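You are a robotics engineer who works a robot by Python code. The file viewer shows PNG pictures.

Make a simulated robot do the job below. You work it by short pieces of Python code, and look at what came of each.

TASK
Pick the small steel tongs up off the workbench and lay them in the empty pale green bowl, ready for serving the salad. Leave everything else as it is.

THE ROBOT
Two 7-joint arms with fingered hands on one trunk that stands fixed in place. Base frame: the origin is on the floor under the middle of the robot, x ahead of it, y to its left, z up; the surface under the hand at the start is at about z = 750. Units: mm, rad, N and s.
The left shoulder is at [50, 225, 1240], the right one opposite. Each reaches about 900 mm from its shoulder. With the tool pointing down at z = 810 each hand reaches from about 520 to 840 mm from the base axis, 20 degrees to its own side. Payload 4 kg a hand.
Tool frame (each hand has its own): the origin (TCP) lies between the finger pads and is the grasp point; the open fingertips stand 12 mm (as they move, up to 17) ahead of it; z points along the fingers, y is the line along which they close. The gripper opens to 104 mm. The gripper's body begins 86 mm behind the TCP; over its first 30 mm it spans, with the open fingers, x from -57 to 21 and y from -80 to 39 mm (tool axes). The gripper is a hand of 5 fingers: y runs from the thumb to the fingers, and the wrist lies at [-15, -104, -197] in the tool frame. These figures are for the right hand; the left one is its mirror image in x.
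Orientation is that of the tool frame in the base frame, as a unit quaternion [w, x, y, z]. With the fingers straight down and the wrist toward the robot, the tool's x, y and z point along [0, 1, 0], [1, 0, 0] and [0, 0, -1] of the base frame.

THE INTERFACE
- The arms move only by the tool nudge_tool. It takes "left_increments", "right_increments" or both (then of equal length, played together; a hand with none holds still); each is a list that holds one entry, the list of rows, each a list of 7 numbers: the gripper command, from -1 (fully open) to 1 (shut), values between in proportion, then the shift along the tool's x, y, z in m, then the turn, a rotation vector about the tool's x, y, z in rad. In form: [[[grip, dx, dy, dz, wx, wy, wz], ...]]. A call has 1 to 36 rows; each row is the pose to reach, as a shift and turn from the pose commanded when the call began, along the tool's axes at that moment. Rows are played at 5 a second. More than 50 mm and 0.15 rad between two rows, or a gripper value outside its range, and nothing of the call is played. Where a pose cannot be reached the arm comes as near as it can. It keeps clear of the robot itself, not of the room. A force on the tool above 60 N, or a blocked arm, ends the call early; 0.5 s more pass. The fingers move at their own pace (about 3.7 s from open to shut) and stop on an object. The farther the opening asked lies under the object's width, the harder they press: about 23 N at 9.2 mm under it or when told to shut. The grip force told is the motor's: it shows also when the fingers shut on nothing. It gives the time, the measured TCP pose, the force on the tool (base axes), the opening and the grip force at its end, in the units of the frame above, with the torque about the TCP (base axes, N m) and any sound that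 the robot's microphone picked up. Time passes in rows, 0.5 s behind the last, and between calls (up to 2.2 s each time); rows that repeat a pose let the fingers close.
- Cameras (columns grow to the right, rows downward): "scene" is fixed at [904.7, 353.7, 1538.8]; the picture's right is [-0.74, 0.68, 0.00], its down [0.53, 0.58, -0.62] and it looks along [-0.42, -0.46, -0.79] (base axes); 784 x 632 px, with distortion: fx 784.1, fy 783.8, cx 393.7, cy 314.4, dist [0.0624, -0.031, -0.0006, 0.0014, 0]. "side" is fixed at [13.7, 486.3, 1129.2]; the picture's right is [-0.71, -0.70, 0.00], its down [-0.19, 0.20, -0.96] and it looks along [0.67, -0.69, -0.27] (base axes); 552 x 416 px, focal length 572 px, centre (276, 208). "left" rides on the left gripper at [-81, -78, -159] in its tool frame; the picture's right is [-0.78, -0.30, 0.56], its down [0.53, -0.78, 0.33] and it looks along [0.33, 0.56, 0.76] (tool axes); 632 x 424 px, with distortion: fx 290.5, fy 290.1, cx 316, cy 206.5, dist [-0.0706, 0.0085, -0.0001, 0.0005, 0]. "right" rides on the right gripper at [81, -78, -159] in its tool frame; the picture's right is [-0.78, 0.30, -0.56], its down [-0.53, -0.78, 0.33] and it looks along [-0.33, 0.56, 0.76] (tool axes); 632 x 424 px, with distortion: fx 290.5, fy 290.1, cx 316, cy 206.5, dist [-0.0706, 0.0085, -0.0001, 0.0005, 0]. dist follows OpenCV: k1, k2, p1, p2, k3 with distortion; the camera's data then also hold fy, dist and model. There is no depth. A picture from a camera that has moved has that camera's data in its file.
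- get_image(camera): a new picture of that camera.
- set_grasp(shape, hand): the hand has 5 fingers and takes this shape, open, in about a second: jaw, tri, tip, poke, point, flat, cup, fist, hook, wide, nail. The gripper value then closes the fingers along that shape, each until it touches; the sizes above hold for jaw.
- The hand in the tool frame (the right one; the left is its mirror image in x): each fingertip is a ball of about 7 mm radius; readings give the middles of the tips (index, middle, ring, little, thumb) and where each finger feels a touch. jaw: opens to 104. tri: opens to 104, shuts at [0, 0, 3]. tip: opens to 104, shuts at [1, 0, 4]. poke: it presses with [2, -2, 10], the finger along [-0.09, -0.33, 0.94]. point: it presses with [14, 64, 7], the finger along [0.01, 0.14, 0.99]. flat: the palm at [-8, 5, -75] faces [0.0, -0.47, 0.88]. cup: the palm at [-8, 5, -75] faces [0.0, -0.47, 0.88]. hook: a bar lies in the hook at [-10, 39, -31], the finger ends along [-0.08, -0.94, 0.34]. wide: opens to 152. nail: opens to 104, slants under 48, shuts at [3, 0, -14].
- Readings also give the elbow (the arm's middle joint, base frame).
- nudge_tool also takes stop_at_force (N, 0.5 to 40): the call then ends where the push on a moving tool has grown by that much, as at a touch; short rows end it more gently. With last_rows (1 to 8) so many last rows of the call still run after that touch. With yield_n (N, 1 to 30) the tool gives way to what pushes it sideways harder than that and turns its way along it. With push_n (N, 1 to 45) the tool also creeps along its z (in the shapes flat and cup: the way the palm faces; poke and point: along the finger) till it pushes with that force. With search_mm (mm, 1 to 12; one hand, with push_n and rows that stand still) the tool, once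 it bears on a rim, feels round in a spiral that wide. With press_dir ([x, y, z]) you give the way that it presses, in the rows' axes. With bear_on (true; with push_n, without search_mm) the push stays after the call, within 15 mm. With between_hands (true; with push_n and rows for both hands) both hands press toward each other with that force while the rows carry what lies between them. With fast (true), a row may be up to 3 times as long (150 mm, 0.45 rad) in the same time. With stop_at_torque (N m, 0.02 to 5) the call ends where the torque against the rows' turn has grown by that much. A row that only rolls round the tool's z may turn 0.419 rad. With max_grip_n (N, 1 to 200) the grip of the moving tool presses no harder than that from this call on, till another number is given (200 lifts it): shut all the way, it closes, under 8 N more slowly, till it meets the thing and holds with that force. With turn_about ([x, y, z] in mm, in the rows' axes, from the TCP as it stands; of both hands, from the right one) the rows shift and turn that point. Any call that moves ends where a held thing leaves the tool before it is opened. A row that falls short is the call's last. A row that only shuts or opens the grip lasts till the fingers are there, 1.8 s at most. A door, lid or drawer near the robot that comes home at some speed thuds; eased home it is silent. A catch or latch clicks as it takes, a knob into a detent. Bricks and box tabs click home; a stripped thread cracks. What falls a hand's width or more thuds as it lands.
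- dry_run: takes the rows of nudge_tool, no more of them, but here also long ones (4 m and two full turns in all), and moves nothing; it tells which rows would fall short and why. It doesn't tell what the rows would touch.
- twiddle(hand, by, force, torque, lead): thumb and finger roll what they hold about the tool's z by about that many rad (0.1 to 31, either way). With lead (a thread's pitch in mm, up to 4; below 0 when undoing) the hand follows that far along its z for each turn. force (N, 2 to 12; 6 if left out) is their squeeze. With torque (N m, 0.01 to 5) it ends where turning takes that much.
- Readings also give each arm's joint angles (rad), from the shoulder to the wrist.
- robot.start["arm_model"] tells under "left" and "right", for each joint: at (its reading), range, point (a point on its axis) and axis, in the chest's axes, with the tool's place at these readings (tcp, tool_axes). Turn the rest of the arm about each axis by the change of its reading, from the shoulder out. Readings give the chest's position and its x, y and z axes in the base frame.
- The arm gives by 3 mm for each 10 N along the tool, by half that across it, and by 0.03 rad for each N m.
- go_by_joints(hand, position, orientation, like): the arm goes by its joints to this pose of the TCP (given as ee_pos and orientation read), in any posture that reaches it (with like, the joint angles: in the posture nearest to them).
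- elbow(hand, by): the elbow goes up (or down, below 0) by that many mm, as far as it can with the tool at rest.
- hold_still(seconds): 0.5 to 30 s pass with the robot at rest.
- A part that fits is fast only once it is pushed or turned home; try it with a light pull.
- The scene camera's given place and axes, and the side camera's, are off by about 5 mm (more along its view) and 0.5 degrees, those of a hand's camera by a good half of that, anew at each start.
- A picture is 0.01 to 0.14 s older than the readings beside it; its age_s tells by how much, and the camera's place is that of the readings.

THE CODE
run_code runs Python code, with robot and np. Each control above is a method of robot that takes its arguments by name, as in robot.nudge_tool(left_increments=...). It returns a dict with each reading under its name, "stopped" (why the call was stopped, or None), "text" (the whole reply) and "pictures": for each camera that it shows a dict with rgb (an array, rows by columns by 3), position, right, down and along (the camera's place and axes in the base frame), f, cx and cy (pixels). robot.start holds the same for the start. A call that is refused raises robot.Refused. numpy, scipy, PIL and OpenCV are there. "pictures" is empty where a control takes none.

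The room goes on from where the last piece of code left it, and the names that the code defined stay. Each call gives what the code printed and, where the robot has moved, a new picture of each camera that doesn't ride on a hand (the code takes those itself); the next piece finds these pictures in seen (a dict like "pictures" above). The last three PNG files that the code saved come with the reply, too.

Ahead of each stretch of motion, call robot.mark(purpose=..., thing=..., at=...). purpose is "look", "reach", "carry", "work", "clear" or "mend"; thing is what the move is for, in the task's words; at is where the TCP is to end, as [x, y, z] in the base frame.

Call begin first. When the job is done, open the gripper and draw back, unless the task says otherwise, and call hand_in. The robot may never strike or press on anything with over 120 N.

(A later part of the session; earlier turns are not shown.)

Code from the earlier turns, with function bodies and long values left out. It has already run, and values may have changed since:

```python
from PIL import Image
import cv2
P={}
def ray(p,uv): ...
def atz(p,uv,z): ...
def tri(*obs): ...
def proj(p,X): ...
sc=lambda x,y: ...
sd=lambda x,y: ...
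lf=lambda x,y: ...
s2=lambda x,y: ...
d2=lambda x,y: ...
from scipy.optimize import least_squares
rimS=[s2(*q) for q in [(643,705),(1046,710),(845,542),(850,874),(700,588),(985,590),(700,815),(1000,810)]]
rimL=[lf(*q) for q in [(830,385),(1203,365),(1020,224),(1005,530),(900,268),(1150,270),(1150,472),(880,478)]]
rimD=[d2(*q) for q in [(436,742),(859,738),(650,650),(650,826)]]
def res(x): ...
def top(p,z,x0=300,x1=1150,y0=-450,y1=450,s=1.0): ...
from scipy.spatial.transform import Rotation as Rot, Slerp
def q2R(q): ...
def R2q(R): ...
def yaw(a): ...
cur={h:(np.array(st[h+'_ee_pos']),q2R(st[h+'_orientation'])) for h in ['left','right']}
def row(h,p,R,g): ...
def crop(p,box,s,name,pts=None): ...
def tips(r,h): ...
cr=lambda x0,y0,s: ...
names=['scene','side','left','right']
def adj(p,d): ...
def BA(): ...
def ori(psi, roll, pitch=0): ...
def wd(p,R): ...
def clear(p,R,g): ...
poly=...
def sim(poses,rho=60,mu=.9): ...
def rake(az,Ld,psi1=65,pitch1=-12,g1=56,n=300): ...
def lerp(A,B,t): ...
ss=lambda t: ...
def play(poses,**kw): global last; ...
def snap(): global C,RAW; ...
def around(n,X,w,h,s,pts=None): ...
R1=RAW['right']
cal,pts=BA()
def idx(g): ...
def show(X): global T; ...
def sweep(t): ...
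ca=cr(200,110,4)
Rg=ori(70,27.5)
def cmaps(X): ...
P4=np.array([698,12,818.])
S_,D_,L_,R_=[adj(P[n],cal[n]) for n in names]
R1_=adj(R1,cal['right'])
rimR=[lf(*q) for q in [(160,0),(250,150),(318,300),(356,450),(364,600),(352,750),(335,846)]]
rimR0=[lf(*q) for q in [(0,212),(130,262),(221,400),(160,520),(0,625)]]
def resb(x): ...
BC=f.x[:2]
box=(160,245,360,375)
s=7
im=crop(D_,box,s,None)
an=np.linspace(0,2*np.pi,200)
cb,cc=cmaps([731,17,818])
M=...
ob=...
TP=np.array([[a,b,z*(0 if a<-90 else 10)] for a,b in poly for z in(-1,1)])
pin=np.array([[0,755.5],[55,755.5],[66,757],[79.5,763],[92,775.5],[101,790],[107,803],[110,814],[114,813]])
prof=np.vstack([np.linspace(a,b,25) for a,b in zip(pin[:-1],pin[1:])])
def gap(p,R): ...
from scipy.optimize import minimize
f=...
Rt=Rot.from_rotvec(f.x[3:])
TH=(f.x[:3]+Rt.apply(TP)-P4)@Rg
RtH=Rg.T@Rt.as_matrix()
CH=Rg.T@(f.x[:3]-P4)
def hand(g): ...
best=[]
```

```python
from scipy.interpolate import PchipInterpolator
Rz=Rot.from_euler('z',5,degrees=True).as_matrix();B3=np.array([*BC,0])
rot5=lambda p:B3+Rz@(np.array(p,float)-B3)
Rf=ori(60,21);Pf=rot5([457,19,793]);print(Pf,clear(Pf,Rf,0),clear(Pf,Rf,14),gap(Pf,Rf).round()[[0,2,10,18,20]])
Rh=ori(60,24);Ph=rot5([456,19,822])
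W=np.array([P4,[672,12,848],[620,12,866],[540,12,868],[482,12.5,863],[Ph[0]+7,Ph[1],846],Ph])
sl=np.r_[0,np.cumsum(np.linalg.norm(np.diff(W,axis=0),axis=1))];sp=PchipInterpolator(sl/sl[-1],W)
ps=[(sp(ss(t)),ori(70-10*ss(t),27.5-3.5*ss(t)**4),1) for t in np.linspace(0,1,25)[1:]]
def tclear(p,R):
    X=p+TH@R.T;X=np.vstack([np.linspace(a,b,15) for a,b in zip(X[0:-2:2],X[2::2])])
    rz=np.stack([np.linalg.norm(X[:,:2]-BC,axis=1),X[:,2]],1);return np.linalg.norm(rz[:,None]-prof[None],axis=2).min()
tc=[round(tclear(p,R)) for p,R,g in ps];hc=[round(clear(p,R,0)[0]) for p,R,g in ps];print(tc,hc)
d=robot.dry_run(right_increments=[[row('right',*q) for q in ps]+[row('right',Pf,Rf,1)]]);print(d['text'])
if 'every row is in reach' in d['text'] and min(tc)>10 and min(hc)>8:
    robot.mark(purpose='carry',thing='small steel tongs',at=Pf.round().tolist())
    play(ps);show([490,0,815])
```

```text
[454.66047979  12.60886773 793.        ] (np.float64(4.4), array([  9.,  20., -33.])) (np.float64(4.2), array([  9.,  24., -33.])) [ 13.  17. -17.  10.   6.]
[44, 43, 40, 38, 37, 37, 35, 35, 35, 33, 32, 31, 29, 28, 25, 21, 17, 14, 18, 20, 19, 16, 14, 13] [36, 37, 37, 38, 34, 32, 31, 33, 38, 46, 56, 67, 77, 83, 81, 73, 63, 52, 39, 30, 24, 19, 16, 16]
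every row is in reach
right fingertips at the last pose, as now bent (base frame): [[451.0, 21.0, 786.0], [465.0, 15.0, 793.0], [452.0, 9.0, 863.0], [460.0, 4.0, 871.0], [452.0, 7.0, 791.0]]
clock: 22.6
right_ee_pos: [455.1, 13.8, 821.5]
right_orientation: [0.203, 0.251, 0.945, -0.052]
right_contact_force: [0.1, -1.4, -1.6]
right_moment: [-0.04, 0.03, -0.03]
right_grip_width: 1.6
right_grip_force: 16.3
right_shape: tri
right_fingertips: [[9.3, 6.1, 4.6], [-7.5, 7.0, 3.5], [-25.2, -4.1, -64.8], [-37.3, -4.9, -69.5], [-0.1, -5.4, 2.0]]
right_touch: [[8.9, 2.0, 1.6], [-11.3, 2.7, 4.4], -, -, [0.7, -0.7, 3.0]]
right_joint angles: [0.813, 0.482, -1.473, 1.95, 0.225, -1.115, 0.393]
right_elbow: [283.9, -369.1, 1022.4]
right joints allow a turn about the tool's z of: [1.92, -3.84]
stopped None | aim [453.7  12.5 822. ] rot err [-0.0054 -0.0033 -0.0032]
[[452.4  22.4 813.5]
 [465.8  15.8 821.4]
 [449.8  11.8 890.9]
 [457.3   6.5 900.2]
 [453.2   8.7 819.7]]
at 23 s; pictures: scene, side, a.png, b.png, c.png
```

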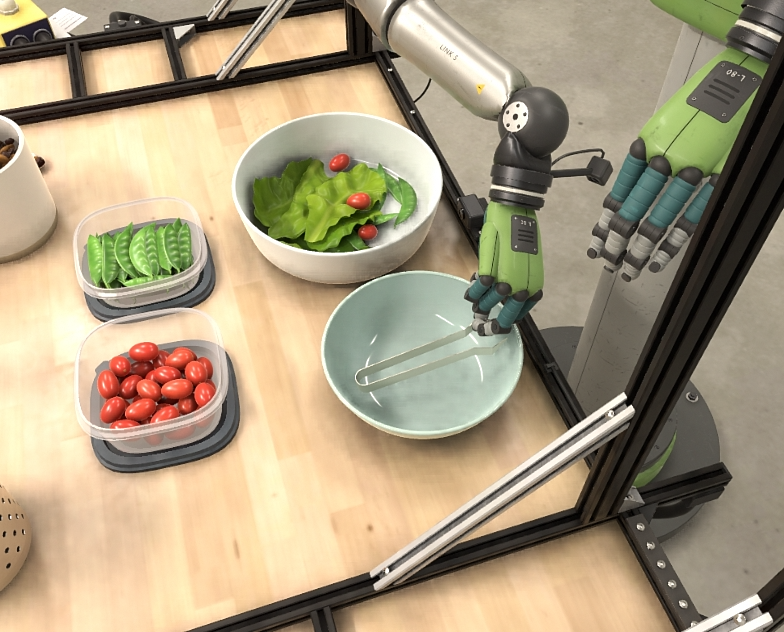

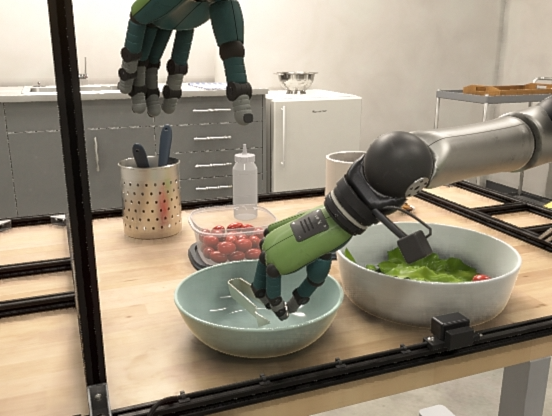

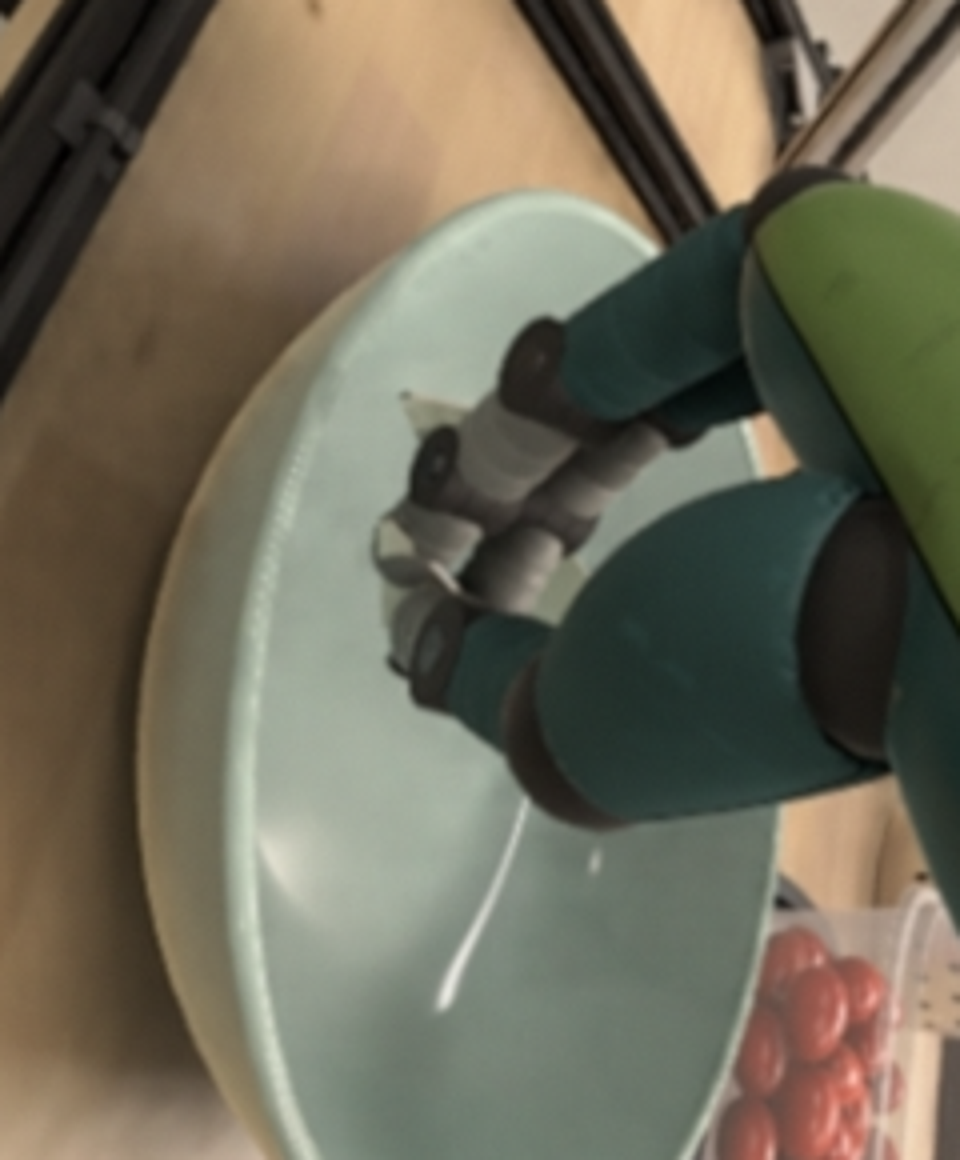

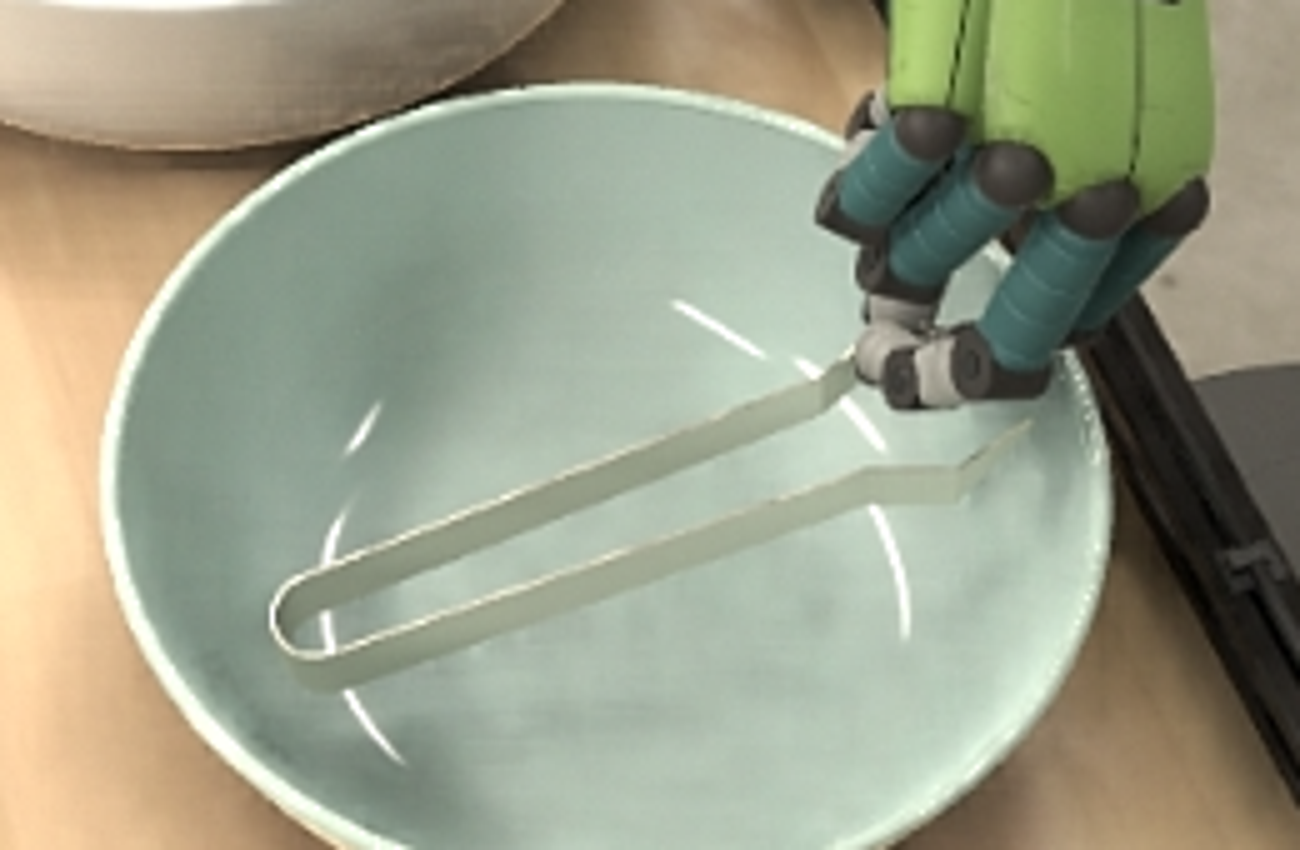

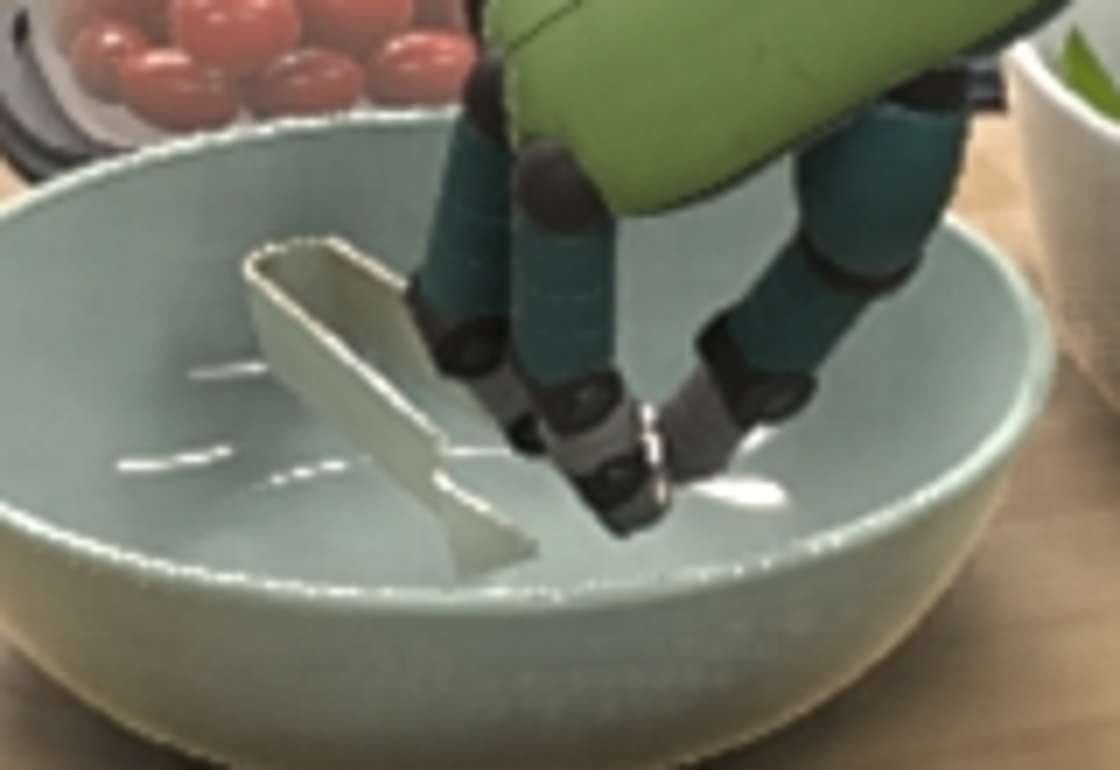

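```python
Rf=ori(60,22);Pf=np.array([454.3,12,792.5]);print(clear(Pf,Rf,0),clear(Pf,Rf,14),gap(Pf,Rf).round()[[0,2,10,18,20]])
A=cur['right']
play([(*lerp(A,(Pf,Rf),t),1) for t in (.1,.25,.41,.56,.69,.8,.89,.96,1)],stop_at_force=3);show([490,0,795])
```

```text
(np.float64(3.6), array([  9.,  20., -33.])) (np.float64(3.4), array([  9.,  24., -33.])) [ 12.  17. -15.  10.   5.]
clock: 24.8
right_ee_pos: [454.4, 11.4, 792.6]
right_orientation: [0.185, 0.252, 0.948, -0.049]
right_contact_force: [-0.9, 1.0, 0.9]
right_moment: [0.01, -0.06, 0.02]
right_grip_width: 1.5
right_grip_force: 15.9
right_shape: tri
right_fingertips: [[9.3, 6.1, 4.6], [-8.4, 6.4, 3.0], [-25.2, -4.1, -64.8], [-37.3, -4.9, -69.5], [1.6, -5.8, 2.1]]
right_touch: [[10.8, 2.0, 2.8], [-10.6, 1.9, 6.4], -, -, [-0.4, -1.8, 2.3]]
right_joint angles: [0.778, 0.478, -1.477, 1.878, 0.223, -1.035, 0.391]
right_elbow: [274.9, -368.7, 1012.3]
right joints allow a turn about the tool's z of: [1.92, -3.84]
stopped None | aim [454.3  12.  792.5] rot err [-0.0018 -0.0014 -0.0036]
[[451.5  20.1 784.8]
 [465.3  12.5 793. ]
 [451.5   8.3 862.1]
 [459.3   2.9 871. ]
 [450.9   6.7 790.1]]
at 25 s; pictures: scene, side, a.png, b.png, c.png
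```

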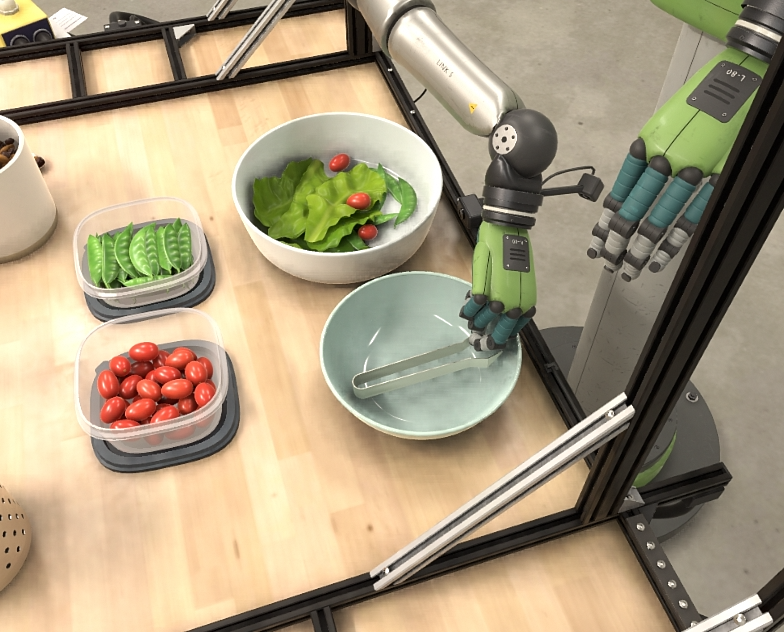

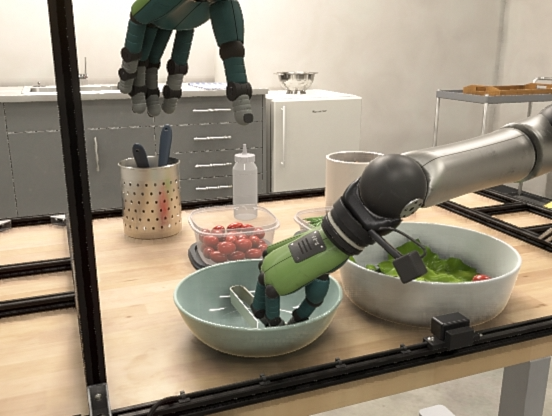

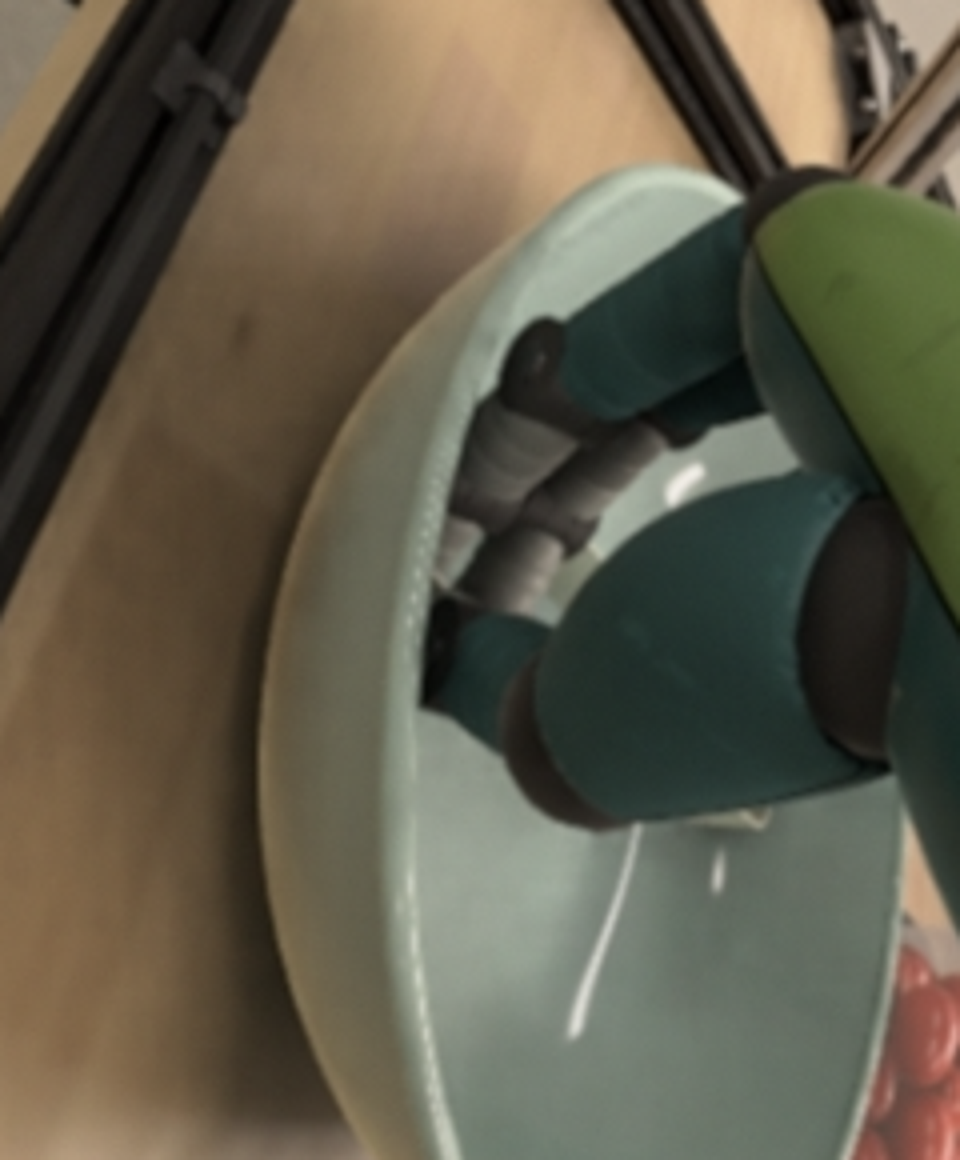

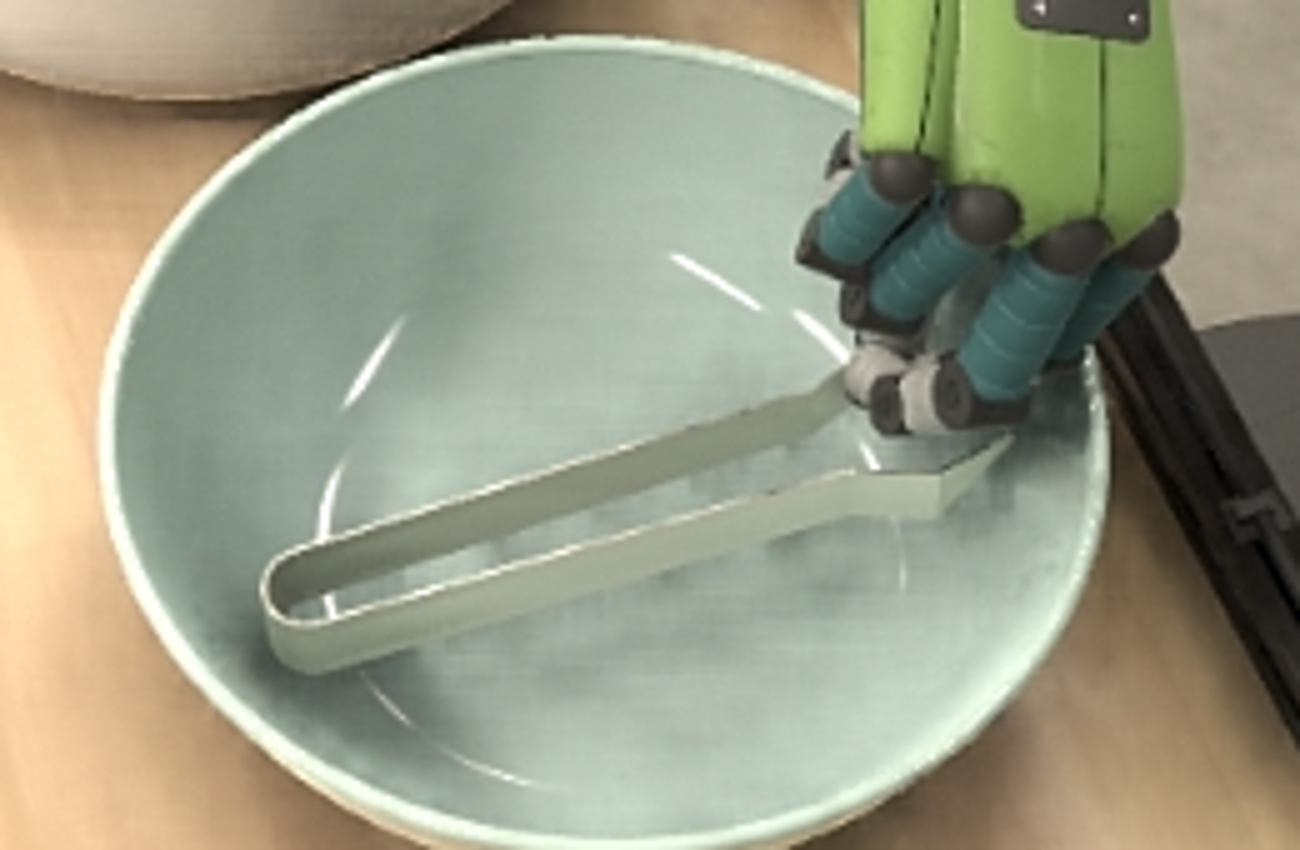

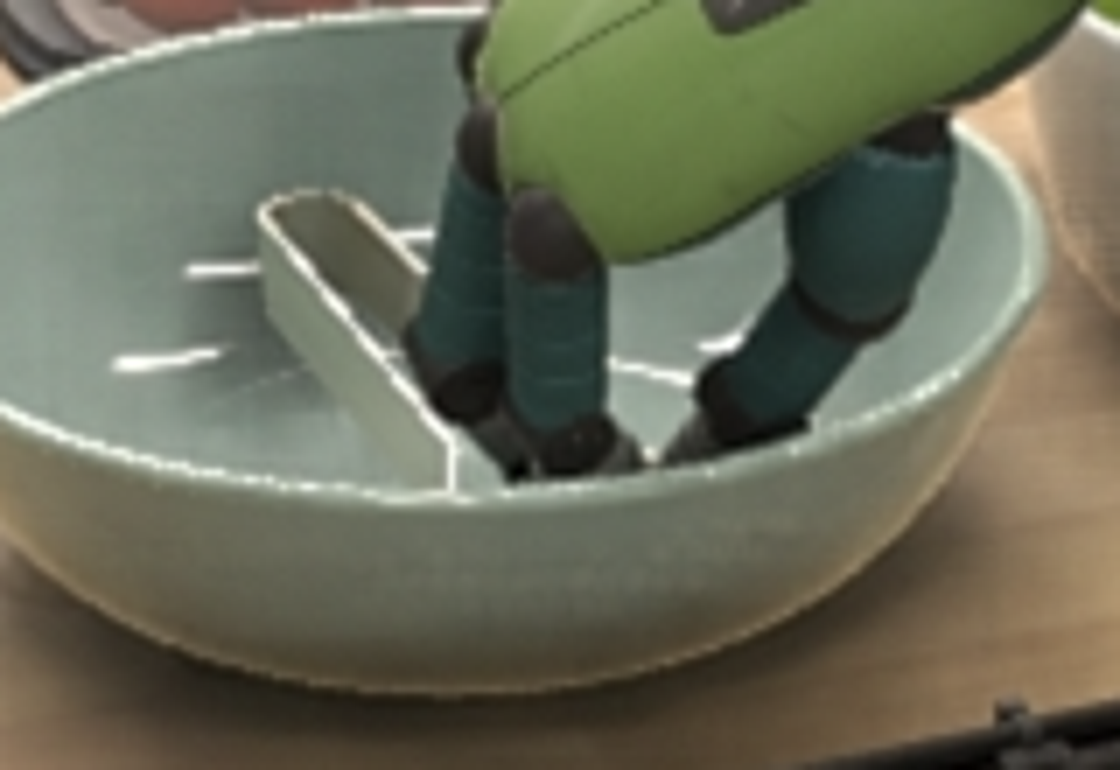

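```python
Pe=np.array([480,-90,960.]);Re=ori(40,10)
robot.mark(purpose='clear',thing='small steel tongs',at=Pe.tolist())
ps=[(Pf,Rf,.72)]*4
W=np.array([Pf,Pf+[0,0,25],Pf+[1,-3,60],Pf+[10,-40,122],Pe]);sl=np.r_[0,np.cumsum(np.linalg.norm(np.diff(W,axis=0),axis=1))];sp=PchipInterpolator(sl/sl[-1],W)
for t in np.linspace(0,1,23)[1:]:
    p=sp(ss(t));k=np.clip((p[2]-835)/(Pe[2]-835),0,1)
    ps.append((p,lerp((Pf,Rf),(Pe,Re),k)[1],.72 if p[2]<840 else -1))
d=robot.dry_run(right_increments=[[row('right',*q) for q in ps]]);print(d['text'])
if 'every row is in reach' in d['text']:
    play(ps);show([500,0,795])
    Image.fromarray(around('left',[529,-11,790],240,200,4)).save('a.png')
```

```text
every row is in reach
right fingertips at the last pose, as now bent (base frame): [[479.0, -80.0, 954.0], [489.0, -93.0, 958.0], [485.0, -103.0, 1029.0], [491.0, -112.0, 1035.0], [474.0, -93.0, 957.0]]
clock: 31.1
right_ee_pos: [479.0, -90.5, 959.1]
right_orientation: [0.08, 0.421, 0.903, -0.037]
right_contact_force: [0.2, -0.1, 0.0]
right_moment: [0.0, -0.02, 0.01]
right_grip_width: 98.8
right_grip_force: 0.1
right_shape: tri
right_fingertips: [[8.9, 59.0, 3.3], [-7.9, 59.6, 4.4], [-25.0, -8.1, -55.0], [-36.2, -7.8, -62.0], [-0.8, -60.1, 0.6]]
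right_joint angles: [0.955, 0.737, -1.147, 2.157, 0.705, -1.326, 0.527]
right_elbow: [277.0, -443.9, 1089.0]
right joints allow a turn about the tool's z of: [1.047, -3.665]
stopped None | aim [480. -90. 960.] rot err [-0.0006 -0.0019 -0.0001]
[[ 518.9  -46.3  954.3]
 [ 530.1  -58.7  956.2]
 [ 482.4 -107.2 1017.6]
 [ 488.9 -114.5 1026.5]
 [ 433.5 -129.8  958.6]]
at 31 s; pictures: scene, side, b.png, c.png, a.png
```

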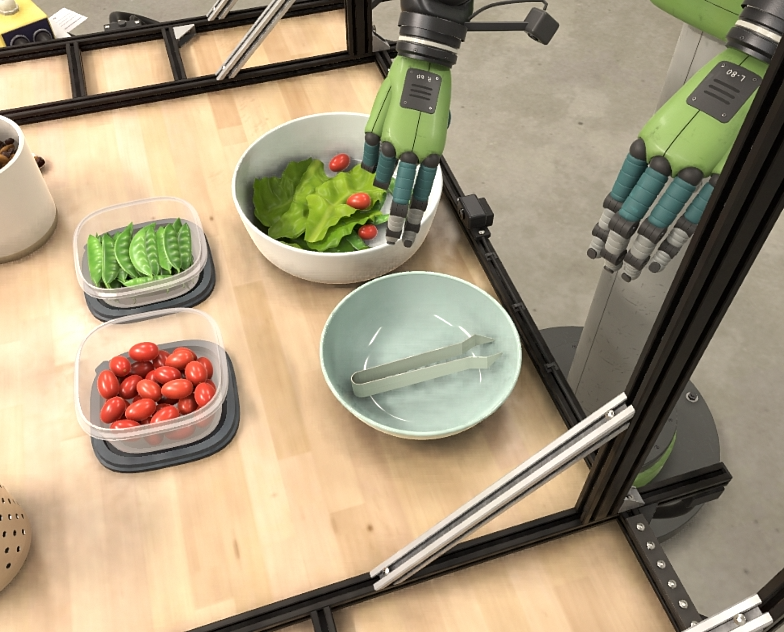

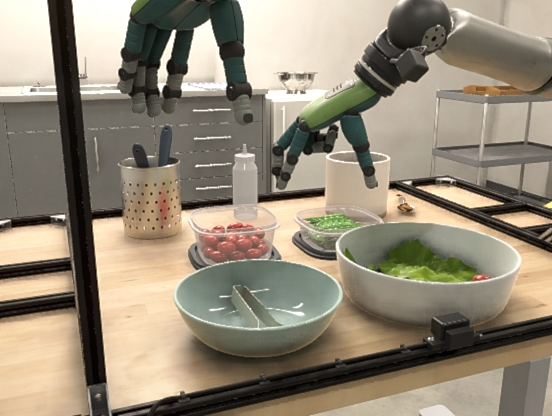

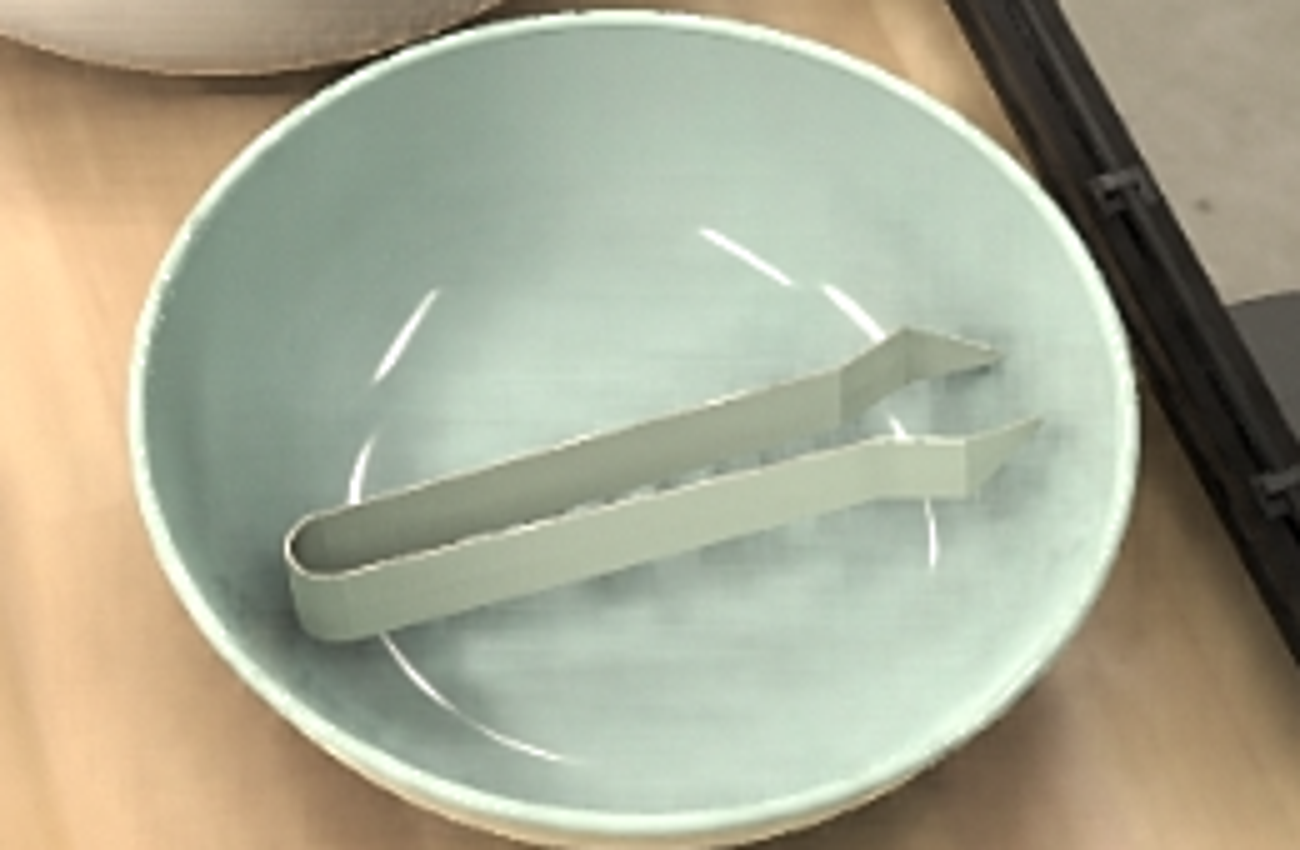

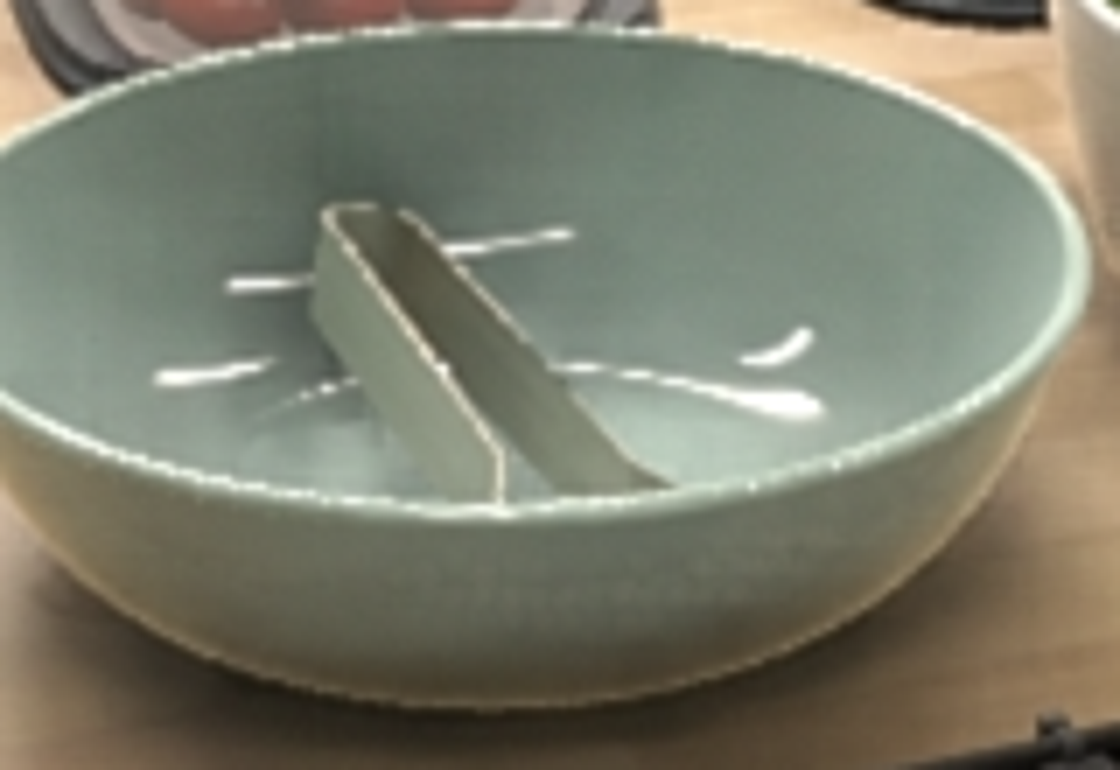

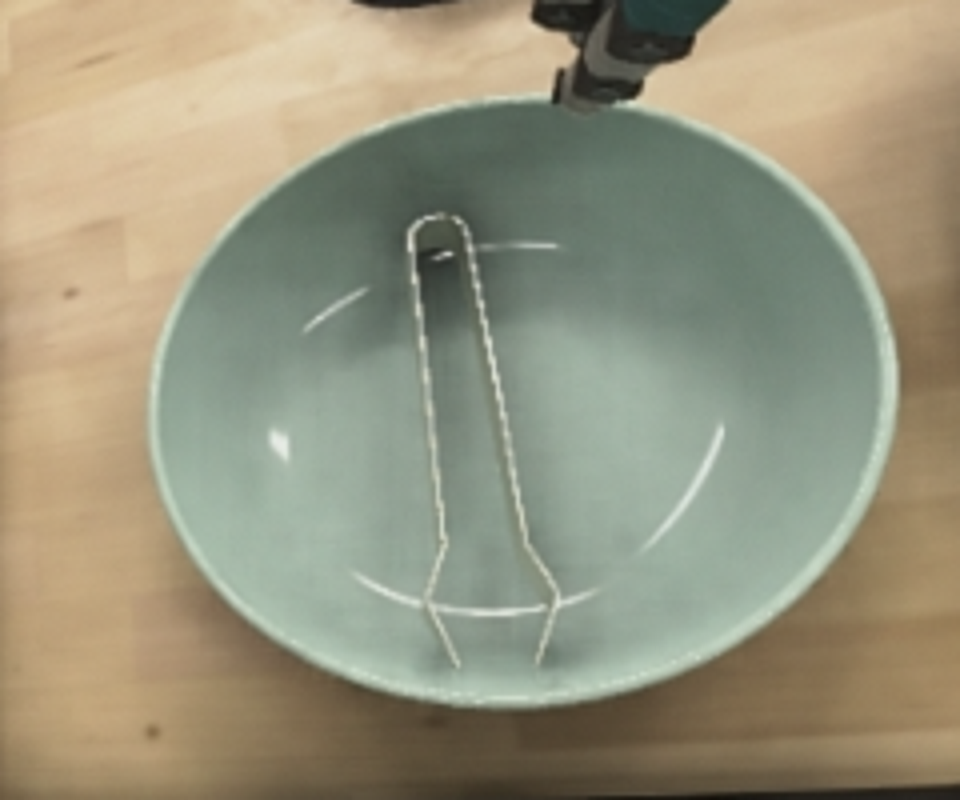

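Request:
hand_in()

```text
Handed in.
```

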